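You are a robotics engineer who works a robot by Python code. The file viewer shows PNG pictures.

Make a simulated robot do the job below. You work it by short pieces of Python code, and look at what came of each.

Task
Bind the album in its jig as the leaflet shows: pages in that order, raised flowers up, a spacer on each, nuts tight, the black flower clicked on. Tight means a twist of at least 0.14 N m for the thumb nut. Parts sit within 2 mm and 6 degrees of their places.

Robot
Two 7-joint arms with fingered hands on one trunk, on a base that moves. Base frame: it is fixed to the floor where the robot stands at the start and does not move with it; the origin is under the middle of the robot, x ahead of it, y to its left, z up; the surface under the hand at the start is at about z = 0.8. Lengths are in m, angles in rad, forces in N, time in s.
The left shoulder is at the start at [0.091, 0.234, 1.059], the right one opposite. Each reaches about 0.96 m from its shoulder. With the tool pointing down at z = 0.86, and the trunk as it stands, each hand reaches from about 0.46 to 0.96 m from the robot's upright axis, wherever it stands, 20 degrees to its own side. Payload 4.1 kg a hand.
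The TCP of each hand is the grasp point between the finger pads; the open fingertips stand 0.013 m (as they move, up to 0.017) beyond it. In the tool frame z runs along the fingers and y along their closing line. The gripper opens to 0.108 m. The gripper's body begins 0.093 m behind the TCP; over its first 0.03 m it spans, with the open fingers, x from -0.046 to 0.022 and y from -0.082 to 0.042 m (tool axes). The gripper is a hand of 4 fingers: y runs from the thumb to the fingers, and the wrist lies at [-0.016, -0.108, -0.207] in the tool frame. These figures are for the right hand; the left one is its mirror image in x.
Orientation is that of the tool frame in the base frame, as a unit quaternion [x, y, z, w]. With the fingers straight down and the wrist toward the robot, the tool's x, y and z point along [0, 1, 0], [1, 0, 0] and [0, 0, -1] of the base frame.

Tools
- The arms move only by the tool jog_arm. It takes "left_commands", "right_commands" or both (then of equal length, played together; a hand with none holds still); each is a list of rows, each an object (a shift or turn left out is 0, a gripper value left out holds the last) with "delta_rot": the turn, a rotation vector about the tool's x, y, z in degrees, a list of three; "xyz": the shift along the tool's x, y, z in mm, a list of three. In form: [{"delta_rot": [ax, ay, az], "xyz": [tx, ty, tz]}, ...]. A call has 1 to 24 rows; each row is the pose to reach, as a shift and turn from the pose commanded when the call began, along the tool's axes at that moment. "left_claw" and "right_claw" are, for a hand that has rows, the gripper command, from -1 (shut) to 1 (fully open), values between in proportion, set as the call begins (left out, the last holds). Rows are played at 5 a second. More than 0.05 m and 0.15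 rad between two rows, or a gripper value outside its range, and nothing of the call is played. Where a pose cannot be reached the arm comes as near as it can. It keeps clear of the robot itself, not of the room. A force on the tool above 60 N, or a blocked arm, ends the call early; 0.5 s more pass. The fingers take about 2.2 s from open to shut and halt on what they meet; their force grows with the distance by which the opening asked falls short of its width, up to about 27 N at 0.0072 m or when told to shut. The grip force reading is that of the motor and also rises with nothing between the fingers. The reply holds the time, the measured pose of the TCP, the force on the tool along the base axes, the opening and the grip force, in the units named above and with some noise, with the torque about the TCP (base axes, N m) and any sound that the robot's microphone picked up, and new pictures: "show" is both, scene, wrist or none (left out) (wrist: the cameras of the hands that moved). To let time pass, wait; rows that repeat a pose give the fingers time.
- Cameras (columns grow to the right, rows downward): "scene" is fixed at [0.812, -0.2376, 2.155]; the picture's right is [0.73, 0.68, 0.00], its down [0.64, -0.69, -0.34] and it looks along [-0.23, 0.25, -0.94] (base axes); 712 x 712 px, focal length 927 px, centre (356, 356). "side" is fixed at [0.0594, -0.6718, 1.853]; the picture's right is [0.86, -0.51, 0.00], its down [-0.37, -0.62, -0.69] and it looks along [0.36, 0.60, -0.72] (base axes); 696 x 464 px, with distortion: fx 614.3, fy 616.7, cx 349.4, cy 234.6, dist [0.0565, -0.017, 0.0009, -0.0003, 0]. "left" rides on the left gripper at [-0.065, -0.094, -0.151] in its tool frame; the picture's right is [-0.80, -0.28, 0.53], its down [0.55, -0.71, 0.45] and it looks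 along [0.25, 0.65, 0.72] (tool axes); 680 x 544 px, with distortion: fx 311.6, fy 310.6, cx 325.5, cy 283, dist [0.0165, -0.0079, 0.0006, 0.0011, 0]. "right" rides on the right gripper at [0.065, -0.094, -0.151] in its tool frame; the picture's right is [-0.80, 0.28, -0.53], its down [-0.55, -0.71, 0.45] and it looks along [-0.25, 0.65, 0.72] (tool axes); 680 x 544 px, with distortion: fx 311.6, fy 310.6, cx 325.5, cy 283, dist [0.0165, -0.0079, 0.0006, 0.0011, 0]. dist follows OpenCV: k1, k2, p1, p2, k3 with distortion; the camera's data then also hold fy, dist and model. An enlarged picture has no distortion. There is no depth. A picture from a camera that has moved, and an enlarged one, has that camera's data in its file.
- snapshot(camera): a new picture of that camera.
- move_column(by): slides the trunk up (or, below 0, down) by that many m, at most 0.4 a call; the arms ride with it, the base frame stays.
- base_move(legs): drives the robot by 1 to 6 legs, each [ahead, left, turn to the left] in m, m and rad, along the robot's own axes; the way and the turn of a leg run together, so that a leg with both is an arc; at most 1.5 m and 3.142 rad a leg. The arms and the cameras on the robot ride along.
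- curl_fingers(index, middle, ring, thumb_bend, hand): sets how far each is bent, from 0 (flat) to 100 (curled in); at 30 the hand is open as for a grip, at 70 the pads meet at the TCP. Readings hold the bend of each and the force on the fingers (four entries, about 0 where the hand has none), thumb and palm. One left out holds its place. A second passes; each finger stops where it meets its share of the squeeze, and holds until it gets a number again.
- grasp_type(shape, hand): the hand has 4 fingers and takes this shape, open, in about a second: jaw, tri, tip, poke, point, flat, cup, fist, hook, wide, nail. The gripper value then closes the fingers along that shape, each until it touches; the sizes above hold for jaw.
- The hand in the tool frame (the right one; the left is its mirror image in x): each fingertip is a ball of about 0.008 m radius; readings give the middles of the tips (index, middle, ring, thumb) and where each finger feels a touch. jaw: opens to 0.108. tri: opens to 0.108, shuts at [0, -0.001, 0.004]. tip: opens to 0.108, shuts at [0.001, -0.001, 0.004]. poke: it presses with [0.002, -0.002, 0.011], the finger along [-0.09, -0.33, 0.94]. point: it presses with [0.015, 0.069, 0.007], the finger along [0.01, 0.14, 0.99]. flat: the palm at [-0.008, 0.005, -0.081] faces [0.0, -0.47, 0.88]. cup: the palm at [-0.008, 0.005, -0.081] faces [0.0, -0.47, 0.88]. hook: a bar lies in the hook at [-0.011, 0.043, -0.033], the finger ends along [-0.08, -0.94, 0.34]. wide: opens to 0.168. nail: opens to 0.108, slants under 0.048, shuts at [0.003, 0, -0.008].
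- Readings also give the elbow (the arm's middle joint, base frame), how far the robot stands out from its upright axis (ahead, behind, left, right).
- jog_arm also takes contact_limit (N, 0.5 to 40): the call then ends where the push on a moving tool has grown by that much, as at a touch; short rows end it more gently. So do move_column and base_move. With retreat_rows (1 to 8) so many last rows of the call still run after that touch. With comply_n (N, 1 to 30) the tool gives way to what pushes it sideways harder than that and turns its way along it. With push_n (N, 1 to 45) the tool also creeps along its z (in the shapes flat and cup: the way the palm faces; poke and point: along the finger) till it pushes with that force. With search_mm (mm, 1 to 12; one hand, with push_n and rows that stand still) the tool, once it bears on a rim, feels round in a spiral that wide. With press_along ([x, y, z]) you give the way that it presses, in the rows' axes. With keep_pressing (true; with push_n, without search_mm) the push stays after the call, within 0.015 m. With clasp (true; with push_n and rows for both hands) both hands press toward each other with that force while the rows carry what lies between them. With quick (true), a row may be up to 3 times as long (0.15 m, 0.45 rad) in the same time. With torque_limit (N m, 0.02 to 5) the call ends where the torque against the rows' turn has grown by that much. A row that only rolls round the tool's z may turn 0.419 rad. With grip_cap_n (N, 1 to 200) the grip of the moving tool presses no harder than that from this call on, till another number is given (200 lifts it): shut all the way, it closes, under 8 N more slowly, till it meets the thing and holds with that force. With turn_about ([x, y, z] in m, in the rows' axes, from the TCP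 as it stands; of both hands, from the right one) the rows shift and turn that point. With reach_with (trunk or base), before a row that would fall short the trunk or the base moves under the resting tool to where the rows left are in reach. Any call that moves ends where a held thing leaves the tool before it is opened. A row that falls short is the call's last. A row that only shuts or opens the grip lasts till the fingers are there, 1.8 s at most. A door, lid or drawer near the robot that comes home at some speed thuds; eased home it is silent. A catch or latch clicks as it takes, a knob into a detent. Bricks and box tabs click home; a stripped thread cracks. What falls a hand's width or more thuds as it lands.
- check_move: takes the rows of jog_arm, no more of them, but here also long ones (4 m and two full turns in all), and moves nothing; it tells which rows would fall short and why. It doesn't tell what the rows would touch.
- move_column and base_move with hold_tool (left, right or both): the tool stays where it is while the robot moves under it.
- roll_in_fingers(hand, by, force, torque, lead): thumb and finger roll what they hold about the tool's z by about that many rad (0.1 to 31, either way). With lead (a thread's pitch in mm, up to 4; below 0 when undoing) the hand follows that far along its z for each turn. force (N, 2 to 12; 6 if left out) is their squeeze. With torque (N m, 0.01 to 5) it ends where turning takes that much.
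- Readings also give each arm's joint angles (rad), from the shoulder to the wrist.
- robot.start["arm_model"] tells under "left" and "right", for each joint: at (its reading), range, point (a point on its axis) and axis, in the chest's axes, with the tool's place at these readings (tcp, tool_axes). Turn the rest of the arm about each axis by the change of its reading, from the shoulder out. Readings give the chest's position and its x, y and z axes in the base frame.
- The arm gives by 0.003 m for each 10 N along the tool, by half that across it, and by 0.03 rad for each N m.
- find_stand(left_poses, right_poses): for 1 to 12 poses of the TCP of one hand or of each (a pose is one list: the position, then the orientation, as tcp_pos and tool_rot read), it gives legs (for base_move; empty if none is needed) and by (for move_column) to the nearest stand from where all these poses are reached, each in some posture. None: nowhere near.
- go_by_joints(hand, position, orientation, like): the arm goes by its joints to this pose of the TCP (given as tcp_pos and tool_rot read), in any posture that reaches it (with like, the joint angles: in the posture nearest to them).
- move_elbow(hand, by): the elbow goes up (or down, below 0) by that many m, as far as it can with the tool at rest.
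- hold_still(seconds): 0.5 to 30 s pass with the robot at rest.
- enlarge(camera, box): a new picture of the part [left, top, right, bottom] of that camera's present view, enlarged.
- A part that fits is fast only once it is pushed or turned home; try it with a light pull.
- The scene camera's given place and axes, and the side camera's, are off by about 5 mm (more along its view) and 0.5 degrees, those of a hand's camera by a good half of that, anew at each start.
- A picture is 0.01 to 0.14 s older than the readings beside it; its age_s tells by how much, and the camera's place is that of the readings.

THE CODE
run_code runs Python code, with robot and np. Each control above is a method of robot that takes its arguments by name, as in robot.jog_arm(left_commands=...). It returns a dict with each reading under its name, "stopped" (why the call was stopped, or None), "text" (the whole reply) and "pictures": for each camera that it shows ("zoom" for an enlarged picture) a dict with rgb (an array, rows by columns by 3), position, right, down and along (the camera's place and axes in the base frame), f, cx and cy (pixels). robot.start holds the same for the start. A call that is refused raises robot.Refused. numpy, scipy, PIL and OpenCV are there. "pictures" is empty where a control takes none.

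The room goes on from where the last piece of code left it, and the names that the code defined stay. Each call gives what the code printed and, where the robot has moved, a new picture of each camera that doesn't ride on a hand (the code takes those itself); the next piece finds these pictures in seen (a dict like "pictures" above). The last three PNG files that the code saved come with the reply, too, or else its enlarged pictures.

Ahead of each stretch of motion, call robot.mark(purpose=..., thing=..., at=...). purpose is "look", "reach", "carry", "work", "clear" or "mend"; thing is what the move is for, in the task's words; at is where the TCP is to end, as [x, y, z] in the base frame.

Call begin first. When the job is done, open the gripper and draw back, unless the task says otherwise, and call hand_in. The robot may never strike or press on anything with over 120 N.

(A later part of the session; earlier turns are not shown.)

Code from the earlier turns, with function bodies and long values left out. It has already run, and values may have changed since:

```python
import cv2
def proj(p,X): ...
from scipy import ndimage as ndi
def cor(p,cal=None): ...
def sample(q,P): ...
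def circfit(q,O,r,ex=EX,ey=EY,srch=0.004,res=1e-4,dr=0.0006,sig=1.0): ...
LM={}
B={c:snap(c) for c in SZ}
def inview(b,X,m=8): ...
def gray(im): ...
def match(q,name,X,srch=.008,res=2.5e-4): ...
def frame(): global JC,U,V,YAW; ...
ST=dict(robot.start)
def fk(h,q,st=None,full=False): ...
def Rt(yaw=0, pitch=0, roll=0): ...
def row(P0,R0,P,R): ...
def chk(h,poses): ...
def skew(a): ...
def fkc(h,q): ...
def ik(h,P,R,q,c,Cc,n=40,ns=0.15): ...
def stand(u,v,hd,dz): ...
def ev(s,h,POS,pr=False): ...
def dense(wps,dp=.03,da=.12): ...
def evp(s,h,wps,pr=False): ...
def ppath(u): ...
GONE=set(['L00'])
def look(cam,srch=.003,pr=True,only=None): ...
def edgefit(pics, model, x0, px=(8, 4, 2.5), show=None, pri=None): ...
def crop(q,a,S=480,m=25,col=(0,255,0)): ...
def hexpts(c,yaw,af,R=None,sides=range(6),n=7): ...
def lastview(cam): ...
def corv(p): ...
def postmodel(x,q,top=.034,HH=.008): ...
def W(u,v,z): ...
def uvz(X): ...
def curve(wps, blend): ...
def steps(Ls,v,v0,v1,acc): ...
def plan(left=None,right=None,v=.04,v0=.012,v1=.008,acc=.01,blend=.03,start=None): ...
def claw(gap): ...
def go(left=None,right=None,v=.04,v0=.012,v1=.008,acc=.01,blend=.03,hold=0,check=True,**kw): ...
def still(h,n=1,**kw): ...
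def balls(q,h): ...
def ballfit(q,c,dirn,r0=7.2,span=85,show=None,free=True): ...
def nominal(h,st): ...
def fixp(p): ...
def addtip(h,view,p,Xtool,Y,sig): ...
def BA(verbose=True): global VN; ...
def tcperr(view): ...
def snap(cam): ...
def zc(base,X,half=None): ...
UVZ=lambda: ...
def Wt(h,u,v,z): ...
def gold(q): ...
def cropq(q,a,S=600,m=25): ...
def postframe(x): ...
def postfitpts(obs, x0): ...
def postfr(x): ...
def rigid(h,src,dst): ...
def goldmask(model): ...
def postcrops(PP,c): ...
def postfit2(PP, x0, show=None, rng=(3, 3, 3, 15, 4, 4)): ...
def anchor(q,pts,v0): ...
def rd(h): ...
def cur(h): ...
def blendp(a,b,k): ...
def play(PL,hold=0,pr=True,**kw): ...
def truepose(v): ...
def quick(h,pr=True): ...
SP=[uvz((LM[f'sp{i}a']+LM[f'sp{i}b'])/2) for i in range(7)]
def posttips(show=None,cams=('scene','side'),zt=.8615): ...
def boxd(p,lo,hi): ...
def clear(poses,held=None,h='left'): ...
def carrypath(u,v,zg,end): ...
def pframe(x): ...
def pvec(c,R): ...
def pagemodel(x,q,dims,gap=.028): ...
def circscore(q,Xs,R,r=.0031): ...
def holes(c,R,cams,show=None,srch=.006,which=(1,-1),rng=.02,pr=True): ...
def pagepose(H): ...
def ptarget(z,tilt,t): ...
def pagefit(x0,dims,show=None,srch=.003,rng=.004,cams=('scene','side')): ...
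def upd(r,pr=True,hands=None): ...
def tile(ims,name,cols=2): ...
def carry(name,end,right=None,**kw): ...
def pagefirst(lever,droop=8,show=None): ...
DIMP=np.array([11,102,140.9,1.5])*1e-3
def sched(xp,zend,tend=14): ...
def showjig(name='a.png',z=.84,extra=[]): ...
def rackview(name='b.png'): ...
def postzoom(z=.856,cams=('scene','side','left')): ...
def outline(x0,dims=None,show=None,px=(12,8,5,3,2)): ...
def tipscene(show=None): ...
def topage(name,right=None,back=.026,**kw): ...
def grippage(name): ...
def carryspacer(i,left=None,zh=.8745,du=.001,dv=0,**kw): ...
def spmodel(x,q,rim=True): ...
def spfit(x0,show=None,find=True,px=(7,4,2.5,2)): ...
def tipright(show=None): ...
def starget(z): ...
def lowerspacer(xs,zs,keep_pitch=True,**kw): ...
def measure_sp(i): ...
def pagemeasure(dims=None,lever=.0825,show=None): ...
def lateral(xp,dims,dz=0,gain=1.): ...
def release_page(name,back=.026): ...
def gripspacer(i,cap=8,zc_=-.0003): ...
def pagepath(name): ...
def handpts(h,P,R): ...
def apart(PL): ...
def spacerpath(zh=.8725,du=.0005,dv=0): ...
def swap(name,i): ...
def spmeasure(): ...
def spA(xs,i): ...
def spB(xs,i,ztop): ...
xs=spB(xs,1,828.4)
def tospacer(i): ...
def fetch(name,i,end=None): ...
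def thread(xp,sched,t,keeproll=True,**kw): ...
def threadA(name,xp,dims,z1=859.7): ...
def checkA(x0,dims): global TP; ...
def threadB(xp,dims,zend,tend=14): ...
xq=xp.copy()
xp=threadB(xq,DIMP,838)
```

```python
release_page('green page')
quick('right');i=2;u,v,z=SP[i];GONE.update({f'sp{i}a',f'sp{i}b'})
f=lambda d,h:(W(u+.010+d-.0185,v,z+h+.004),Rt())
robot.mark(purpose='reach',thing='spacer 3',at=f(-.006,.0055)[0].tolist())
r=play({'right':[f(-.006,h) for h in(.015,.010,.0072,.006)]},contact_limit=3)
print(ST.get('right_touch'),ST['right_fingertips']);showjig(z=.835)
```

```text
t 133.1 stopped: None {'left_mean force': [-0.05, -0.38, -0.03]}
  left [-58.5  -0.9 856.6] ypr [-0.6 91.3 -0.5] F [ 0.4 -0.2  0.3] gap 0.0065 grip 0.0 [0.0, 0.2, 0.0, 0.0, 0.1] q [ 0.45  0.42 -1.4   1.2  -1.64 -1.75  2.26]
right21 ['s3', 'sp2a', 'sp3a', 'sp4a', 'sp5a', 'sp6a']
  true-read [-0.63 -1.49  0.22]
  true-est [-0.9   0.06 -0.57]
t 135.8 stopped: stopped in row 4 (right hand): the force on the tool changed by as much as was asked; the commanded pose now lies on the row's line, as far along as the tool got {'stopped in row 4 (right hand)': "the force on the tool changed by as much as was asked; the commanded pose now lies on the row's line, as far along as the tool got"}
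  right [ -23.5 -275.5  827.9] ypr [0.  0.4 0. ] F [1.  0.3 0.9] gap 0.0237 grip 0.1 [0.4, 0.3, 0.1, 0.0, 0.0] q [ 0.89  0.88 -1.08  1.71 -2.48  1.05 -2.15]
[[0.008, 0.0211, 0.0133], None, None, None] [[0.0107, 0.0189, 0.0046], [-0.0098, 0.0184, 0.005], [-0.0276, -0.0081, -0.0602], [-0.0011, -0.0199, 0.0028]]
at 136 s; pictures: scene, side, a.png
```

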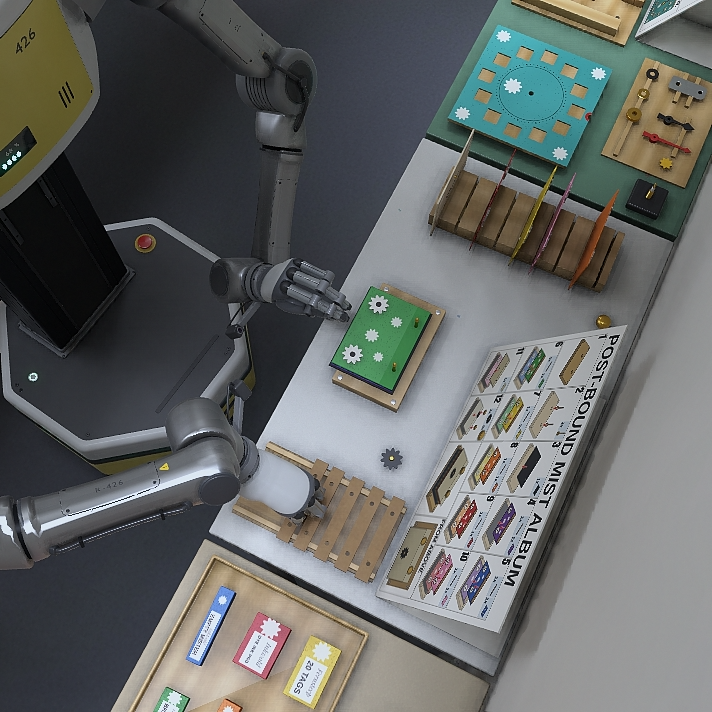

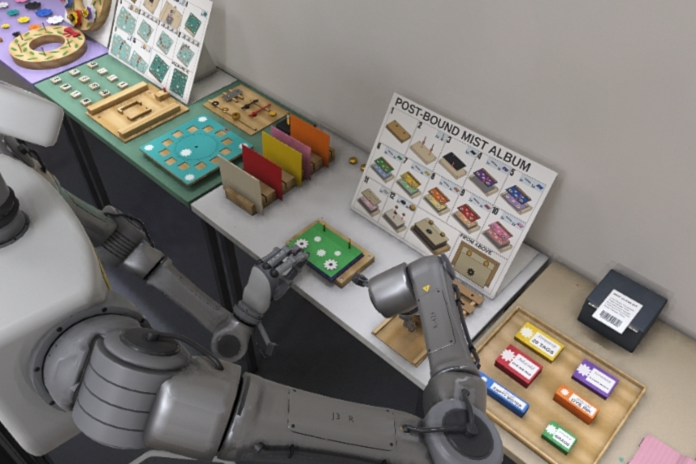

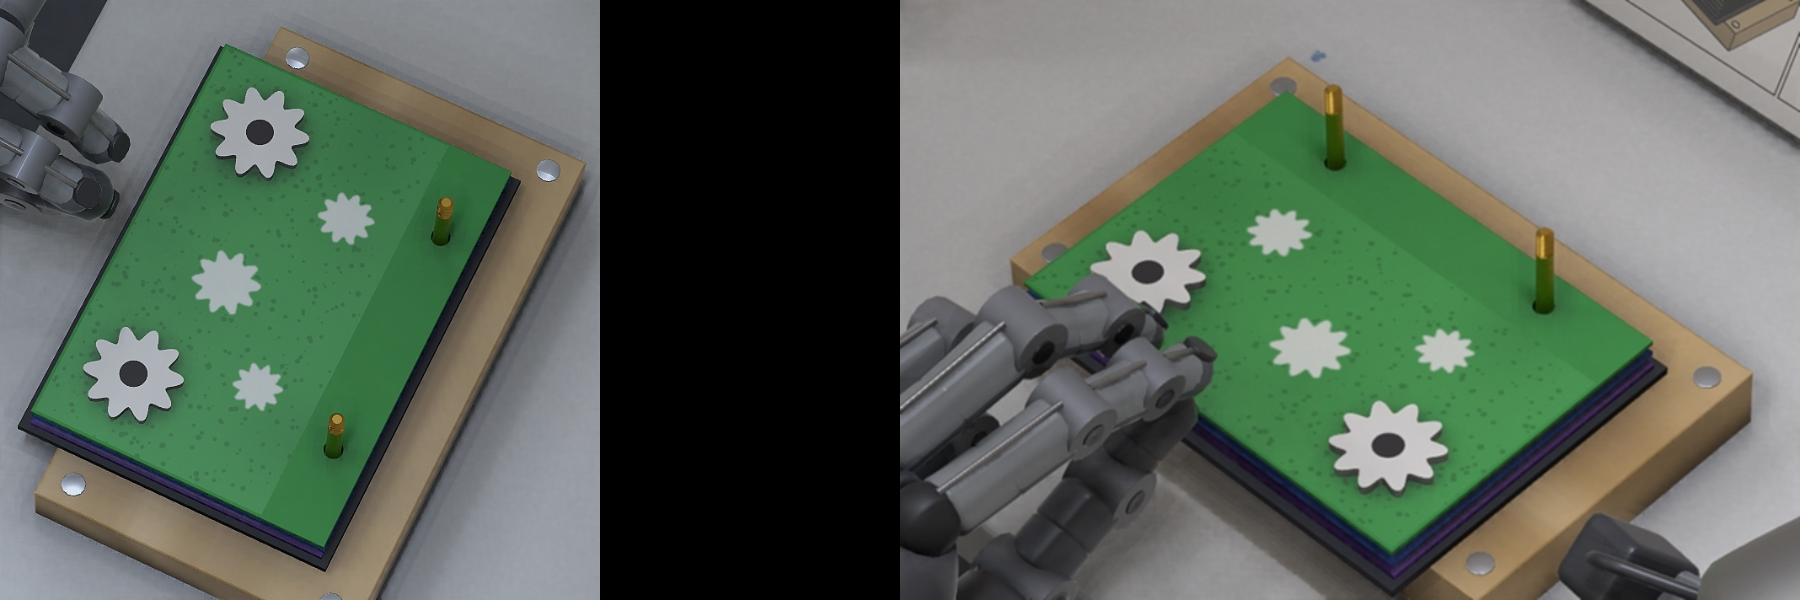

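```python
def gripspacer(i,cap=8,pre=[]):
    GONE.update({f'sp{i}a',f'sp{i}b'})
    u,v,z=SP[i];gap=(SP[i+1][0]-u-.02) if i<6 else .008
    f=lambda d,h:(W(u+.010+d-.0187,v,z+h+.004),Rt())
    D=.0195-gap;de=.001 if gap<.009 else .0025
    robot.mark(purpose='reach',thing=f'spacer {i+1}',at=f(-D+.006,-.0003)[0].tolist())
    h0=uvz(cur('right')[0])[2]-z-.004
    wp=[f(*p) for p in pre]+[f(de,h) for h in(.016,.011) if h<h0-.002]+[f(de,.0068)]
    n=int(np.ceil((de+D+.0015)/.005));wp+=[f(d,.0068) for d in np.linspace(de,-D-.0015,n+1)[1:]]
    wp+=[f(-D+.003,.0055),f(-D+.0055,.0025),f(-D+.006,-.0003)]
    r=play({'right':wp},contact_limit=5)
    assert not r['stopped']
    print('  touch',ST.get('right_touch'))
    r=still('right',1,right_claw=-1,grip_cap_n=cap);print('  after',ST['right_fingertips'],ST.get('right_touch'))
    B['right']=snap('right')
    tile([zc(B['right'],W(u-D,v+.01,z),75)['rgb'],cv2.resize(zc(B['scene'],W(u+.01,v,z),60)['rgb'],(544,544))],'b.png',2)
    assert ST['right_finger_gap']>.012 and min(ST['right_finger forces'][:2])>.8
quick('right')
gripspacer(2,pre=[(-.003,.0105),(.001,.0102)])
measure_sp(3)
```

```text
right22 ['s3', 'sp3a', 'sp4a', 'sp5a', 'sp6a']
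  true-read [-0.77 -0.22  0.66]
  true-est [-0.77 -0.22  0.66]
t 138.0 stopped: stopped in row 9 (right hand): the force on the tool changed by as much as was asked; the commanded pose now lies on the row's line, as far along as the tool got {'stopped in row 9 (right hand)': "the force on the tool changed by as much as was asked; the commanded pose now lies on the row's line, as far along as the tool got"}
  right [ -26.7 -273.2  828.1] ypr [-0.1 -0.  -0.2] F [ 0.  -0.6  2.1] gap 0.025 grip 0.1 [0.1, 1.8, 0.0, 0.1, 0.0] q [ 0.89  0.88 -1.08  1.72 -2.48  1.06 -2.15]
Traceback (most recent call last):
  File "code67", line 19, in <module>
    gripspacer(2,pre=[(-.003,.0105),(.001,.0102)])
    ~~~~~~~~~~^^^^^^^^^^^^^^^^^^^^^^^^^^^^^^^^^^^^
  File "code67", line 12, in gripspacer
    assert not r['stopped']
           ^^^^^^^^^^^^^^^^
AssertionError
at 138 s; pictures: scene, side, 851_zoom.png, 852_zoom.png, 853_zoom.png
```

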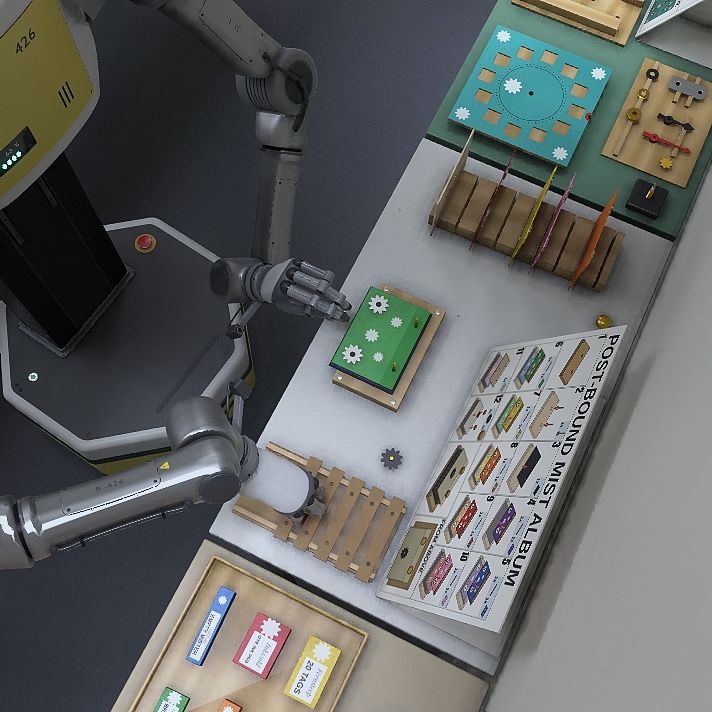

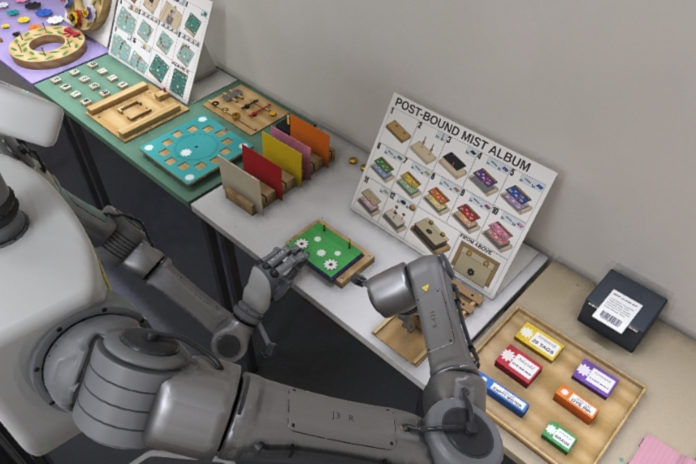

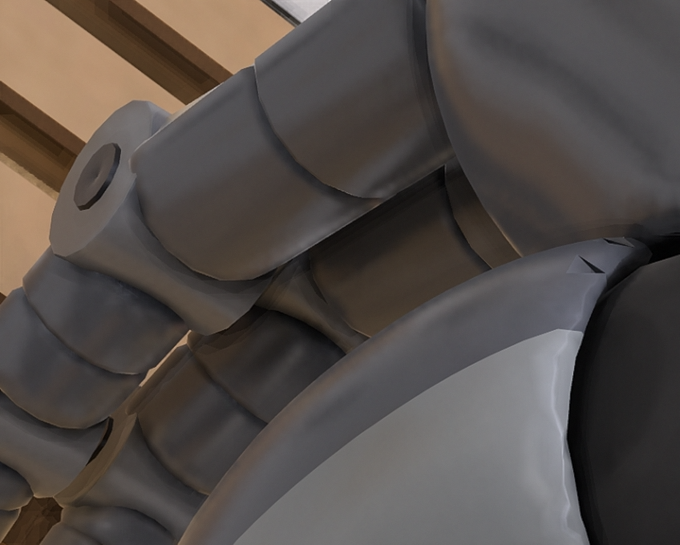

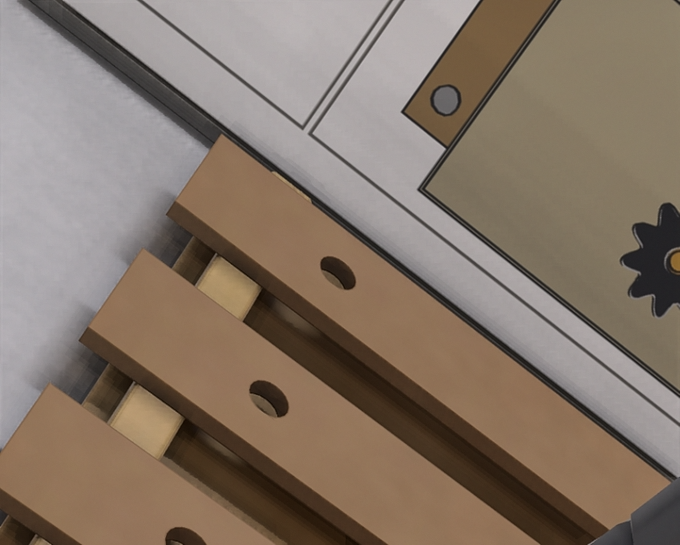

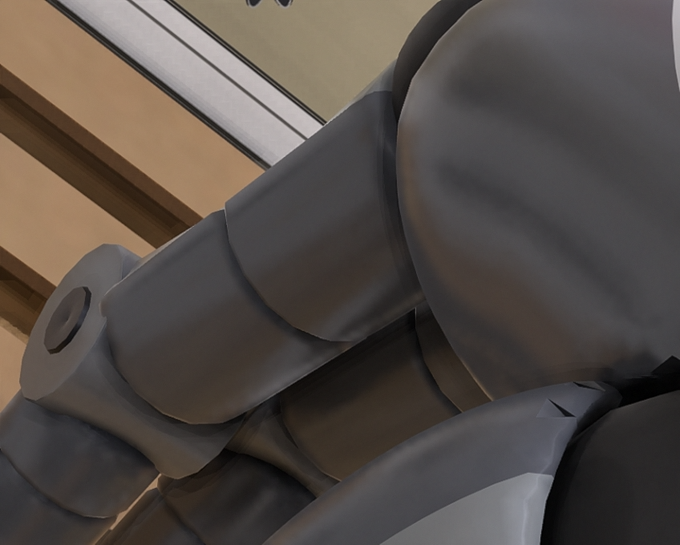

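```python
print(ST.get('right_touch'),ST['right_fingertips'])
quick('right');print(uvz(cur('right')[0]))
u,v,z=SP[2]
tile([zc(B['right'],W(u,v+.01,z),75)['rgb'],cv2.resize(zc(B['scene'],W(u+.01,v,z),60)['rgb'],(544,544))],'b.png',2)
for s,cam in(('a','right'),('b','scene')):
    X=LM['sp2'+s]-.008*U;q=corv(zc(B[cam],X));y,r,e,_=circfit(q,X,.0031,srch=.009);print(s,uvz(y),r,e)
measure_sp(3)
```

```text
[None, [-0.0135, 0.018, 0.013], None, None] [[0.0099, 0.0193, 0.004], [-0.0095, 0.0194, 0.0035], [-0.0276, -0.0081, -0.0602], [-0.0011, -0.0199, 0.0028]]
right23 ['sp3a', 'sp4a', 'sp5a', 'sp6a']
  true-read [-0.3  -1.71 -0.14]
  true-est [-0.3  -1.71 -0.14]
[-0.0269 -0.2747  0.8279]
a [-0.0193 -0.235   0.815 ] 0.003074014810500725 7.70518514416736e-06
b [-0.0157 -0.3148  0.815 ] 0.0031001079623282036 1.4975154539210857e-05
  spacer 3 [  17.27 -274.91  814.98] yaw 0.04
at 138 s; pictures: b.png
```

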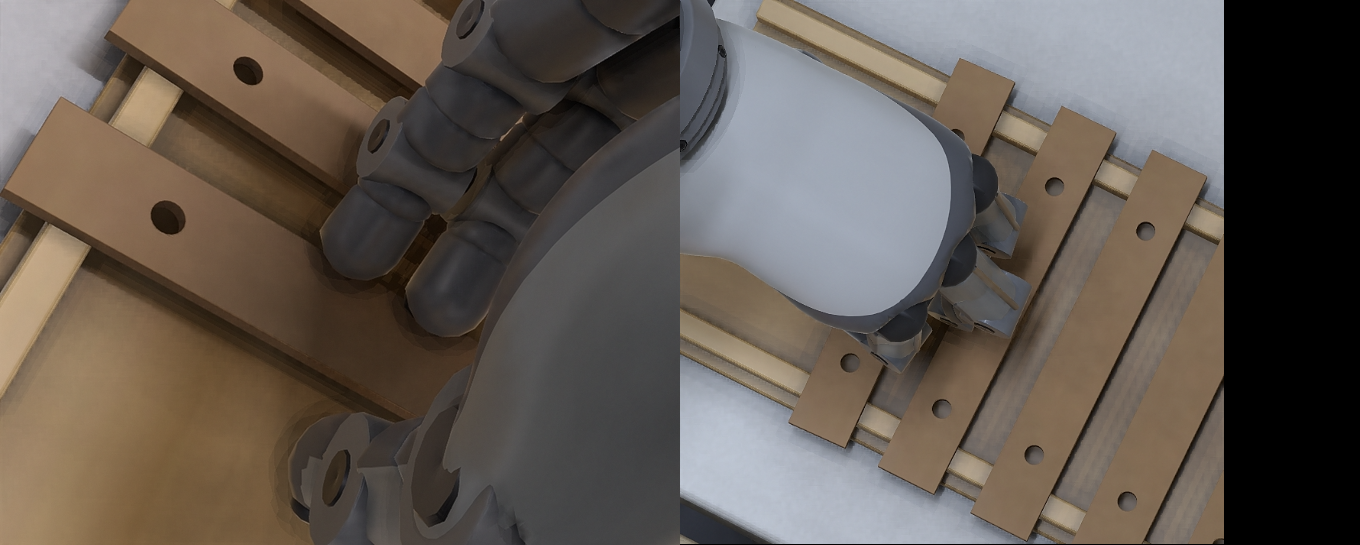

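```python
def gripspacer(i,cap=8,pre=[]):
    GONE.update({f'sp{i}a',f'sp{i}b'})
    u,v,z=SP[i];gap=(SP[i+1][0]-u-.02) if i<6 else .008
    f=lambda d,h:(W(u+.010+d-.0189,v,z+h+.004),Rt())
    D=.0195-gap;de=.0043
    robot.mark(purpose='reach',thing=f'spacer {i+1}',at=f(-D+.006,-.0003)[0].tolist())
    h0=uvz(cur('right')[0])[2]-z-.004
    wp=[f(*p) for p in pre]+[f(de,h) for h in(.016,.011) if h<h0-.002]+[f(de,.0066)]
    n=int(np.ceil((de+D-.0013)/.005));wp+=[f(d,.0064) for d in np.linspace(de,-D+.0013,n+1)[1:]]
    wp+=[f(-D+.0045,.005),f(-D+.006,.0025),f(-D+.006,-.0003)]
    r=play({'right':wp},contact_limit=5)
    assert not r['stopped']
    print('  touch',ST.get('right_touch'))
    r=still('right',1,right_claw=-1,grip_cap_n=cap);print('  after',ST['right_fingertips'],ST.get('right_touch'))
    B['right']=snap('right')
    tile([zc(B['right'],W(u-D,v+.01,z),75)['rgb'],cv2.resize(zc(B['scene'],W(u+.01,v,z),60)['rgb'],(544,544))],'b.png',2)
    assert ST['right_finger_gap']>.012 and min(ST['right_finger forces'][:2])>.8
SP[2]=np.array([-.0172,-.2749,.815])
gripspacer(2,pre=[(.001,.0105),(.0043,.0102)])
measure_sp(3)
```

```text
t 139.7 stopped: stopped in row 6 (right hand): the force on the tool changed by as much as was asked; the commanded pose now lies on the row's line, as far along as the tool got {'stopped in row 6 (right hand)': "the force on the tool changed by as much as was asked; the commanded pose now lies on the row's line, as far along as the tool got"}
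  right [ -21.5 -274.7  827.2] ypr [ 0.   0.2 -0.3] F [ 1.9 -0.1  2.5] gap 0.025 grip 0.2 [0.0, 2.6, 0.0, 0.0, 0.1] q [ 0.9   0.88 -1.08  1.7  -2.48  1.05 -2.15]
Traceback (most recent call last):
  File "code69", line 19, in <module>
    gripspacer(2,pre=[(.001,.0105),(.0043,.0102)])
    ~~~~~~~~~~^^^^^^^^^^^^^^^^^^^^^^^^^^^^^^^^^^^^
  File "code69", line 12, in gripspacer
    assert not r['stopped']
           ^^^^^^^^^^^^^^^^
AssertionError
at 140 s; pictures: scene, side
```

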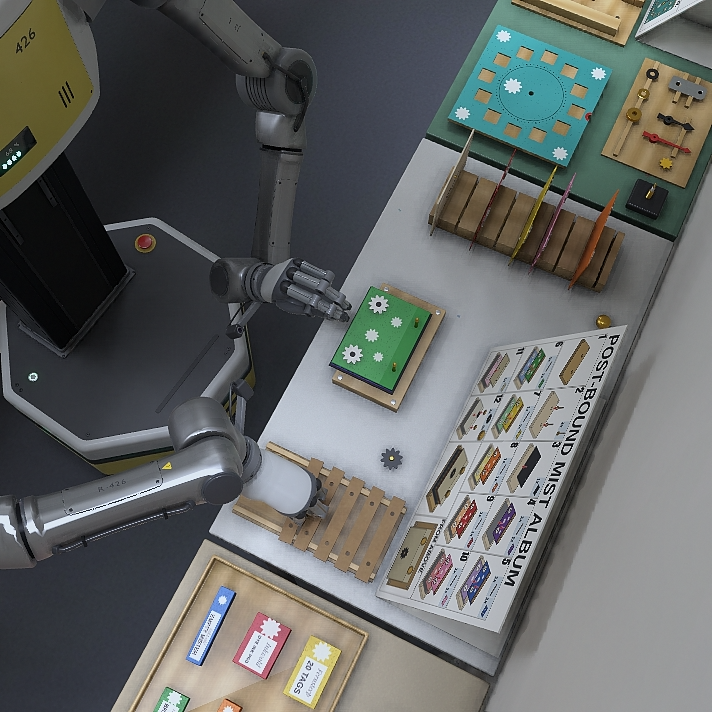

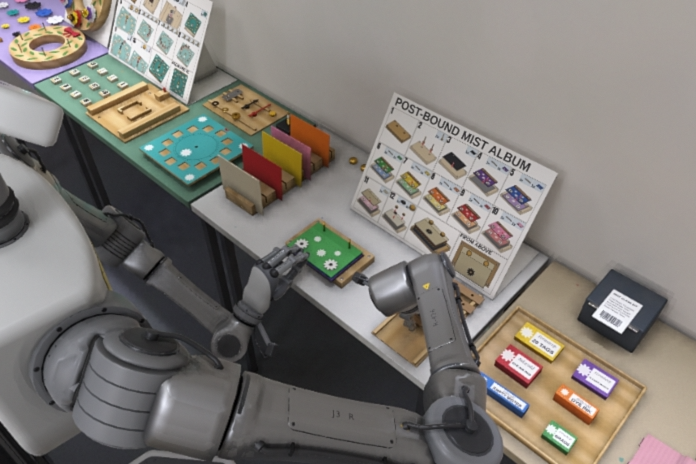

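```python
print(ST.get('right_touch'),ST['right_fingertips'])
quick('right');print(uvz(cur('right')[0]))
u,v,z=SP[2]
def spnow(i,du=0):
    Y=[]
    for s,cam in((1,'right'),(-1,'scene')):
        X=W(SP[i][0]+du,SP[i][1]+s*.04,.815);q=corv(zc(B[cam],X));y,r,e,_=circfit(q,X,.0031,srch=.009);Y.append(uvz(y));print('  ',np.round(uvz(y)*1e3,1),round(r*2e3,2))
    return Y
spnow(2);measure_sp(3)
B['left']=snap('left')
X=W(u+.012,v,z+.005)
tile([zc(B['right'],X,46)['rgb'],zc(B['side'],X,20)['rgb'],zc(B['left'],X,46)['rgb']],'b.png',2)
```

```text
[None, [-0.0109, 0.0182, 0.0128], None, None] [[0.0086, 0.0192, 0.0044], [-0.0089, 0.0195, 0.005], [-0.0276, -0.0081, -0.0602], [-0.0011, -0.0199, 0.0028]]
right24 ['s3', 'sp3a', 'sp4a', 'sp5a', 'sp6a']
  true-read [-0.84 -0.25  1.08]
  true-est [-0.84 -0.25  1.08]
[-0.0222 -0.2749  0.8281]
   [ -15.8 -235.9  815. ] 6.14
   [  -8.2 -315.4  815. ] 6.22
  spacer 3 [  17.25 -274.88  814.98] yaw 0.03
at 140 s; pictures: b.png
```

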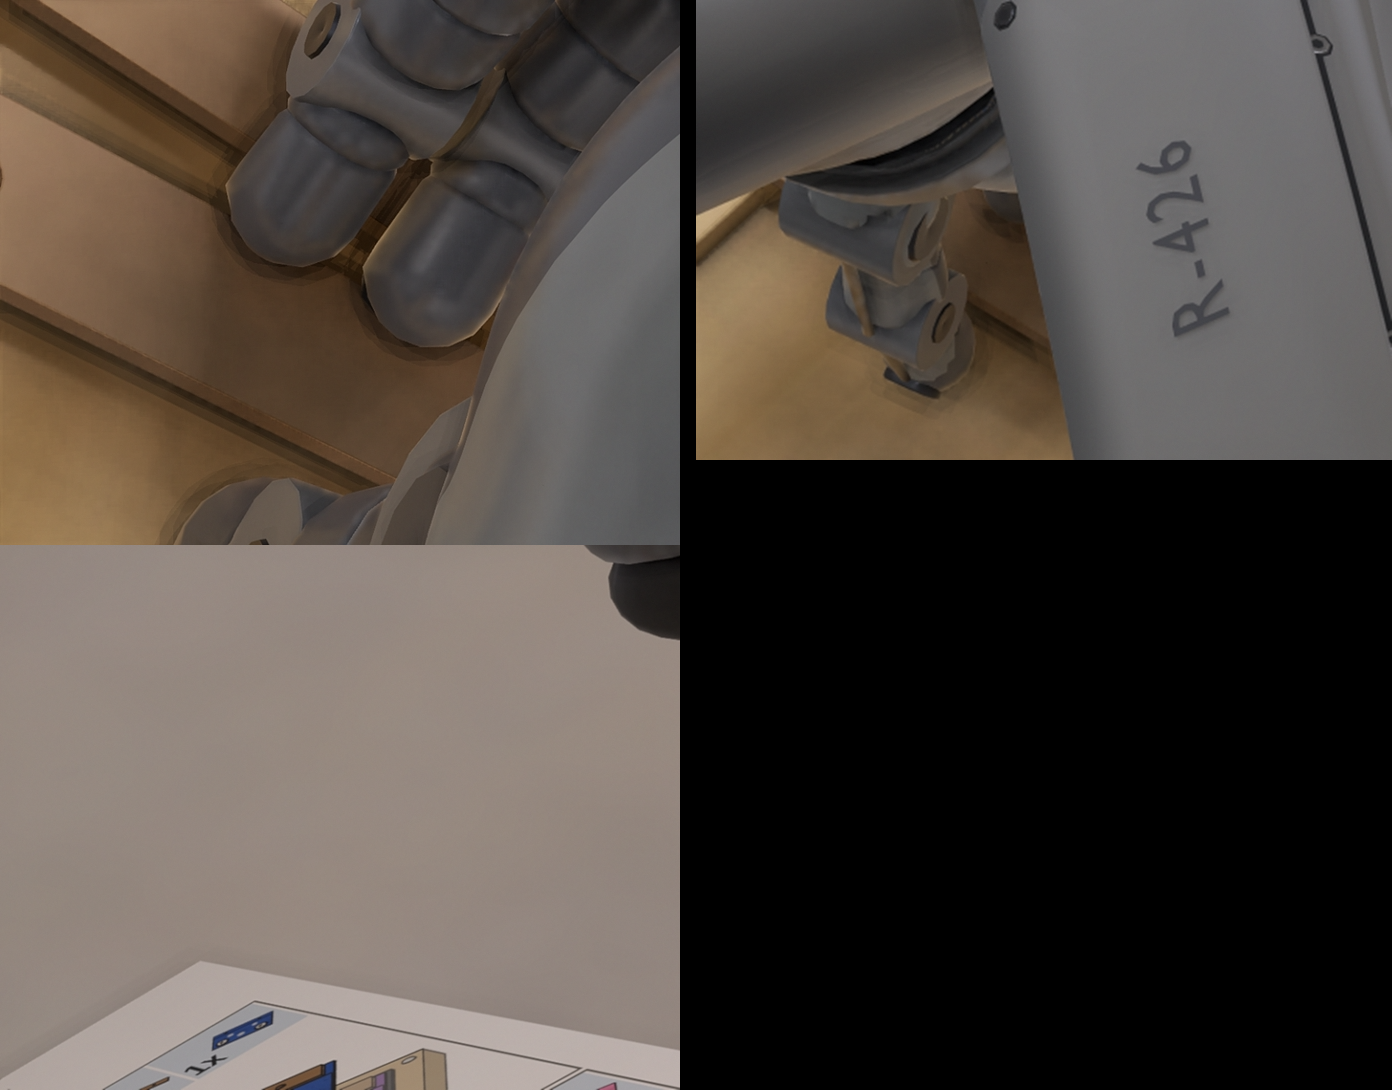

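```python
robot.mark(purpose='mend',thing='spacer 3',at=W(-.027,-.275,.819).tolist())
P,R=cur('right')
play({'right':[(P-U*d,Rt()) for d in(.004,.008,.012,.012)]+[(P-U*.012+[0,0,.004],Rt())]*2})
quick('right',False);Y=spnow(2,-.006);print(uvz(cur('right')[0]),ST.get('right_touch'))
```

```text
t 140.9 stopped: None {}
  right [ -35.4 -275.9  830.4] ypr [ 0.   0.1 -0.2] F [ 0.3 -0.1 -0.4] gap 0.025 grip 0.2 [0.0, 0.0, 0.0, 0.0, 0.0] q [ 0.89  0.9  -1.08  1.75 -2.48  1.07 -2.13]
   [ -21.6 -235.3  815. ] 6.14
   [ -14.7 -314.9  815. ] 6.22
[-0.0349 -0.275   0.8299] None
at 141 s; pictures: scene, side, 902_zoom.png, 903_zoom.png, 904_zoom.png
```

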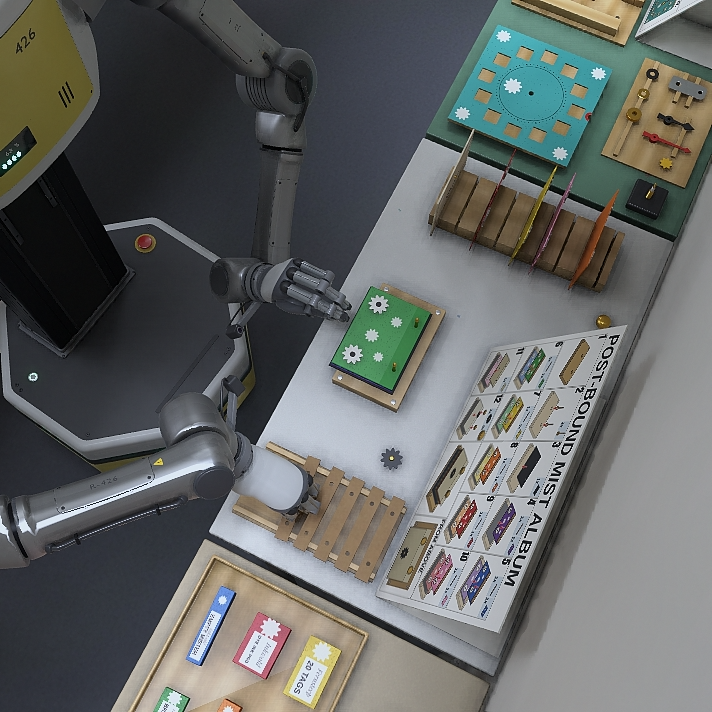

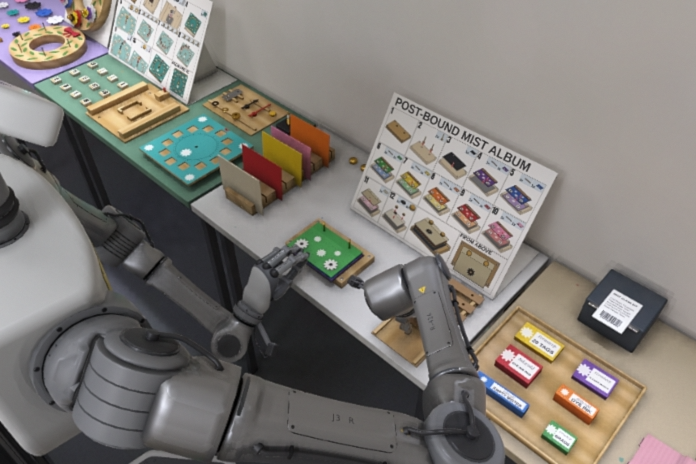

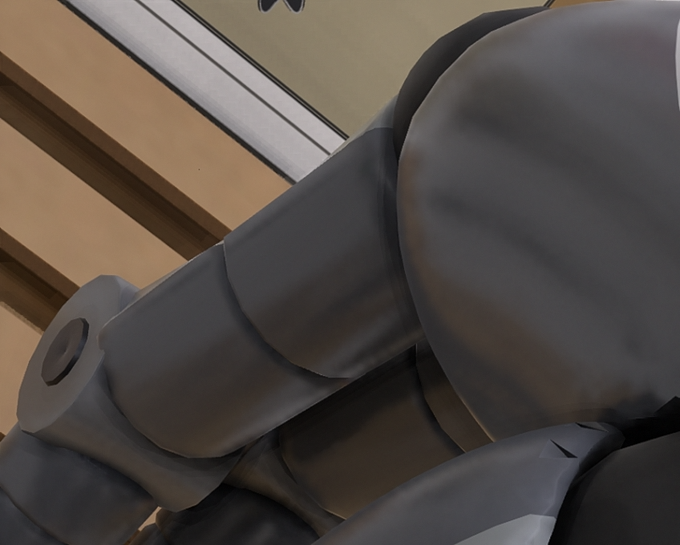

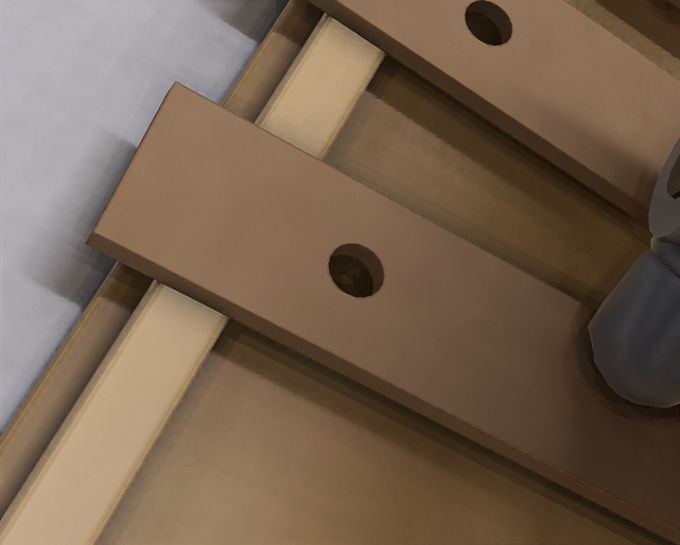

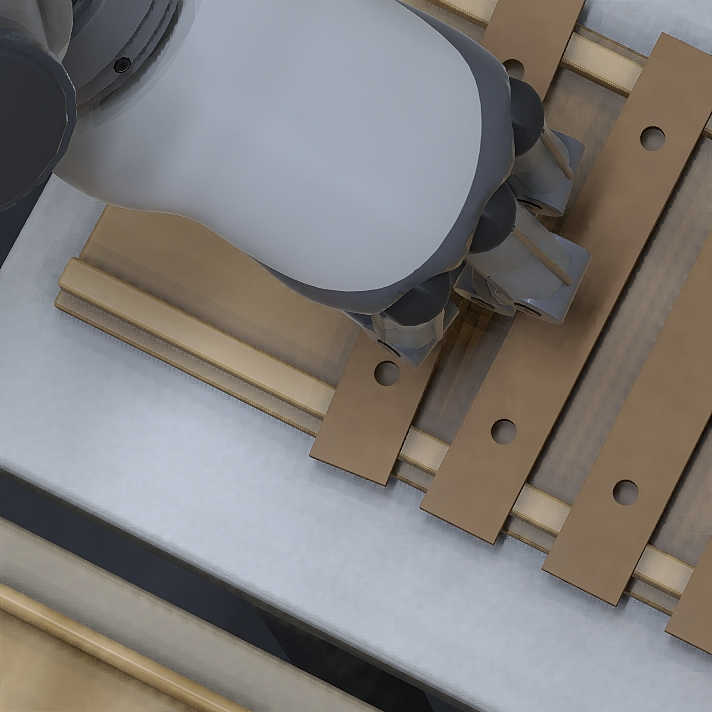

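```python
SP[2]=np.array([-.0173,-.2751,.815])
gripspacer(2,pre=[(-.002,.012),(.0043,.012),(.0043,.010)])
measure_sp(3)
```

```text
t 143.2 stopped: None {}
  right [ -25.2 -274.5  819.9] ypr [ 0.  -0.2  0.3] F [ 0.5  1.1 -0.3] gap 0.0252 grip 0.0 [0.1, 0.1, 0.0, 0.0, 0.0] q [ 0.89  0.87 -1.09  1.7  -2.48  1.03 -2.15]
  touch None
t 144.5 stopped: None {'right_mean force': [-0.26, 0.07, 0.43]}
  right [ -24.2 -273.9  820. ] ypr [ 0.  -0.2  0.3] F [-0.1  0.8  1.7] gap 0.0168 grip 7.5 [3.5, 3.5, 0.1, 0.0, 7.1] q [ 0.89  0.88 -1.09  1.7  -2.48  1.03 -2.15]
  after [[0.0085, 0.0139, 0.0042], [-0.0099, 0.0153, 0.0045], [-0.0265, -0.0072, -0.0652], [-0.0002, -0.017, 0.003]] [[0.0094, 0.0091, 0.005], [-0.0093, 0.0089, 0.0051], None, [0.0007, -0.0106, 0.0051]]
  spacer 3 [  17.17 -274.87  814.98] yaw 0.04
at 145 s; pictures: scene, side, b.png
```

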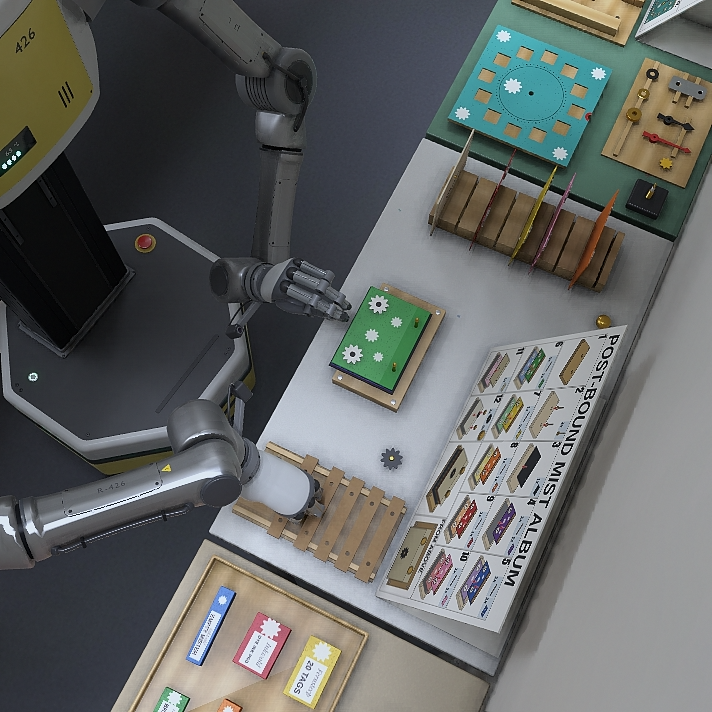

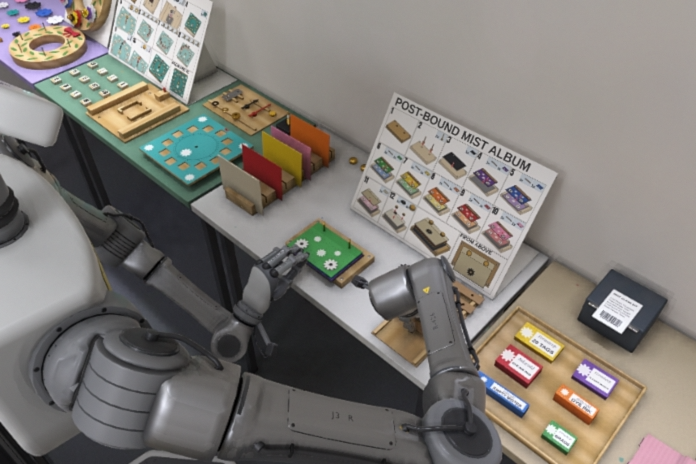

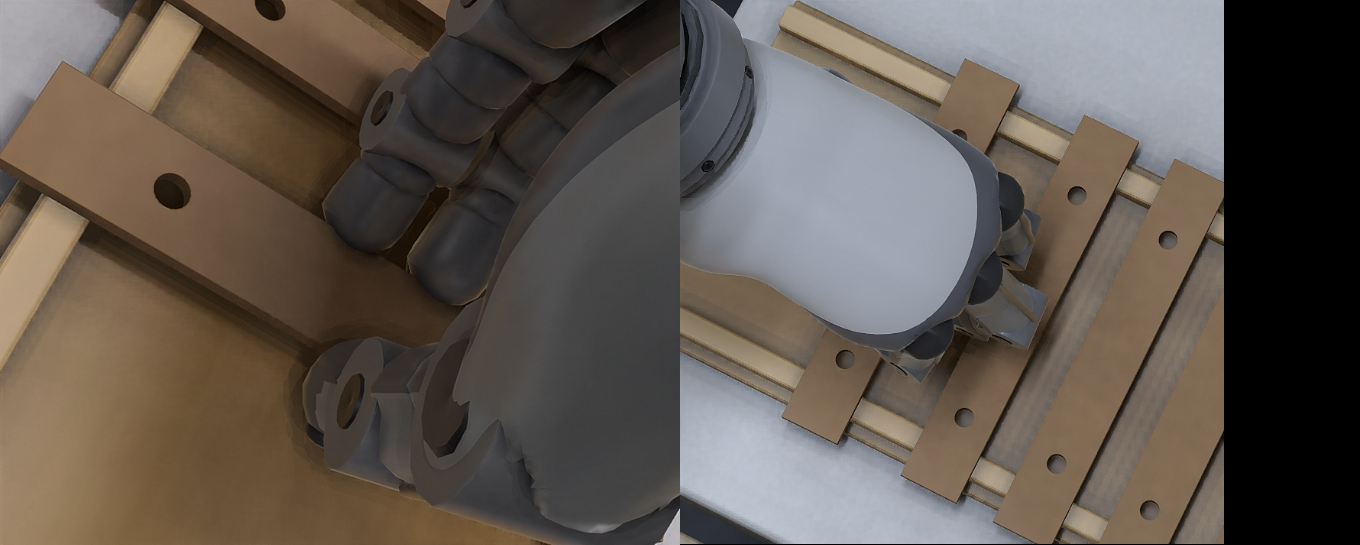

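```python
def swap(name,i):
    tz=np.mean([t[2] for t in ST['right_touch'] if t]);rt=spacerpath(zh=.869+tz)
    lp=pagepath(name)
    PL=plan(left=lp,right=rt,v=.04,v0=.01,v1=.007,blend=.028);a=apart(PL);print('  apart',a,clear(PL['left'][:-3]));assert a[0]>.03
    robot.mark(purpose='carry',thing=f'spacer {i+1}',at=PL['right'][-1][0].tolist())
    go(left=lp,right=rt,v=.04,v0=.01,v1=.007,blend=.028,left_claw=claw(.0105))
    quick('right',False);vis=[];p=uvz(cur('right')[0])*1e3
    xs=spfit([p[0]-.5,p[1],p[2]-tz*1e3+.3,0,0,0],vis);tile(vis,'b.png',2);return xs
def spB(xs,i,ztop):
    off=uvz(cur('right')[0])[2]*1e3-xs[2];zend=ztop+14.3-off
    r=lowerspacer(xs,[xs[2]-.5]+[z for z in(858.5,856.5,854,851,847,843) if z>zend+1.5]+[zend],contact_limit=2.5);assert not r['stopped']
    quick('right',False);vis=[];t=starget(zend)
    xs=spfit(t,vis,find=False,px=(8,5,3,2));tile(vis,'b.png',2);assert abs(xs[2]-zend)<2 and abs(xs[5])<2.5
    robot.mark(purpose='clear',thing=f'spacer {i+1}',at=W(.025,0,.895).tolist())
    still('right',1,right_claw=claw(.0235))
    quick('right',False);xs=spfit(starget(ztop+3),vis,find=False,px=(8,5,3,2));tile(vis,'b.png',4);return xs
PT=tipscene()
xs=swap('yellow',2);assert abs(xs[4])<5
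xs=spA(xs,2);xs=spB(xs,2,832.9)
```

```text
tip L [ 24.95  40.3  862.5 ] 2.99 0.02  tip R [ 25.17 -39.78 862.5 ] 2.99 0.01
  apart (np.float64(0.06), 8, 17) {'table': (0.023, 0)}
t 149.0 stopped: None {}
  left [116.4 282.1 920.8] ypr [ 1.4  0.2 -0. ] F [-0.5  0.9 -0.5] gap 0.0092 grip 0.0 [0.0, 0.1, 0.0, 0.0, 0.0] q [ 0.67  1.13 -0.82  1.78  0.71 -1.1   1.02]
  right [ 25.7   0.1 874.2] ypr [ 1.  -0.1  0.2] F [-0.  -0.5 -0.8] gap 0.0103 grip 7.4 [2.3, 3.8, 0.0, 0.0, 6.4] q [ 1.18  0.28 -1.12  1.37 -2.55  1.32 -2.  ]
  spacer [ 23.3    0.82 864.35  -0.83   0.01   0.43] [ 21.46   1.77 865.16   2.46   5.8    7.9 ] 0.17
Traceback (most recent call last):
  File "code73", line 18, in <module>
    xs=swap('yellow',2);assert abs(xs[4])<5
                               ^^^^^^^^^^^^
AssertionError
at 149 s; pictures: scene, side, b.png
```

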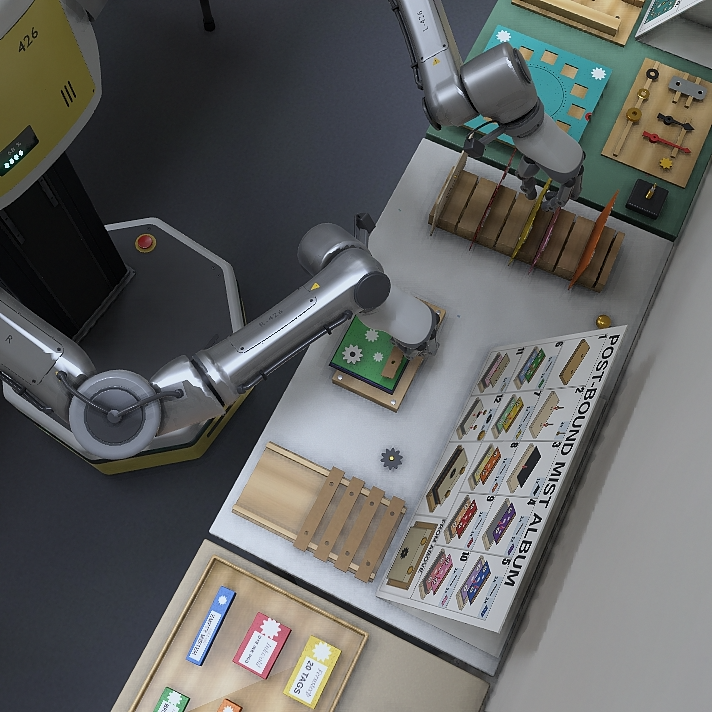

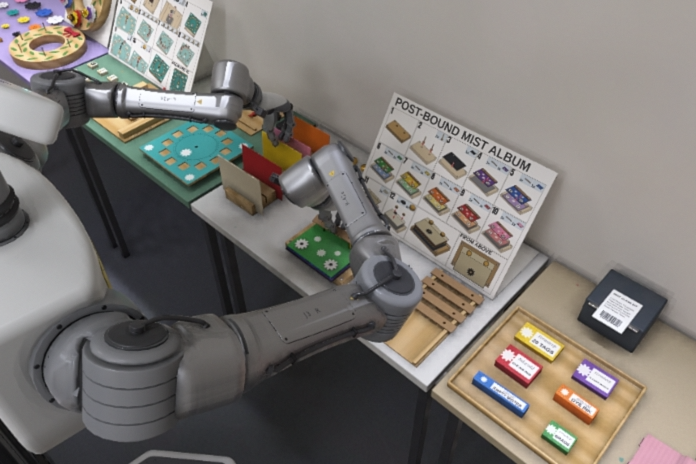

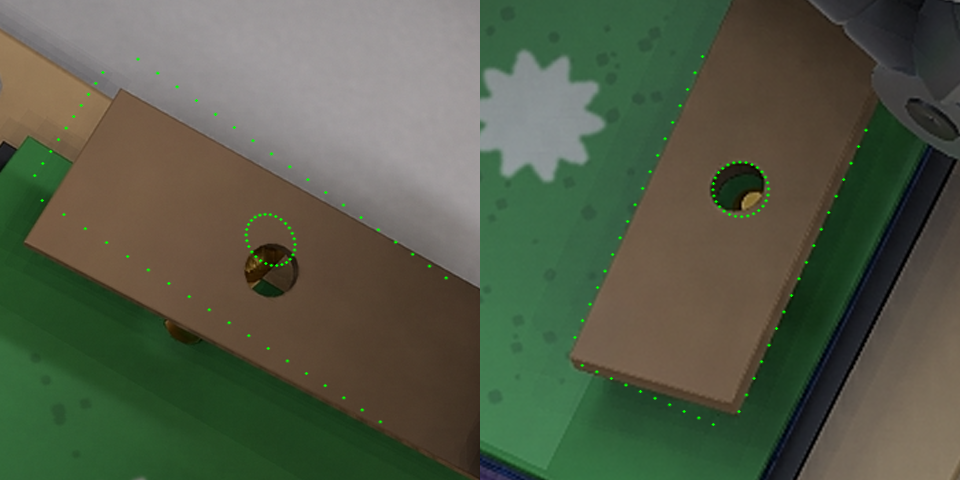

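```python
print(ST['right_touch'],ST['right_fingertips'])
from scipy.optimize import differential_evolution as de
def spglobal(x0,rng=(6,4,6,6,40,6),show=None):
    c,R=pframe(x0);pics=[corv(zc(B['right'],c+.035*R[:,1],85)),cor(zc(B['scene'],c-.045*R[:,1]))];G=[]
    for q in pics:
        g=ndi.gaussian_filter(np.sqrt(q['rgb'].astype('f')+4)*16,(1.5,1.5,0));m=np.sqrt((np.gradient(g,axis=0)**2+np.gradient(g,axis=1)**2).sum(2));G.append(ndi.gaussian_filter(np.minimum(m,5),2))
    def cost(x):
        s=0
        for q,g in zip(pics,G):
            a=proj(q,spmodel(x,q)[0]);s-=ndi.map_coordinates(g,[a[:,1],a[:,0]],order=1).mean()
        return s
    s=de(cost,[(a-b,a+b) for a,b in zip(x0,rng)],popsize=18,maxiter=120,tol=1e-4,seed=2,polish=False)
    x,e=edgefit(pics,spmodel,s.x,px=(4,2.5,2),show=show);print('  global',np.round(s.x,2),round(s.fun,2),np.round(x,2),round(e,2));return x
vis=[];xs=spglobal([23,0,866,1,-10,0],show=vis)
tile(vis+[zc(B['right'],W(.025,0,.868),90)['rgb'],zc(B['side'],W(.025,0,.868),20)['rgb']],'b.png',2)
```

```text
[[0.0093, 0.0057, 0.0065], [-0.0099, 0.006, 0.0055], None, [-0.0051, -0.0126, 0.0119]] [[0.009, 0.01, 0.0043], [-0.0105, 0.011, 0.0041], [-0.0271, -0.0036, -0.0709], [-0.0003, -0.0121, 0.0023]]
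  global [ 21.46  -0.99 867.39   3.29 -21.36  -2.77] -9.17 [ 21.52  -1.01 867.44   3.23 -18.14  -2.43] 0.15
at 149 s; pictures: b.png
```

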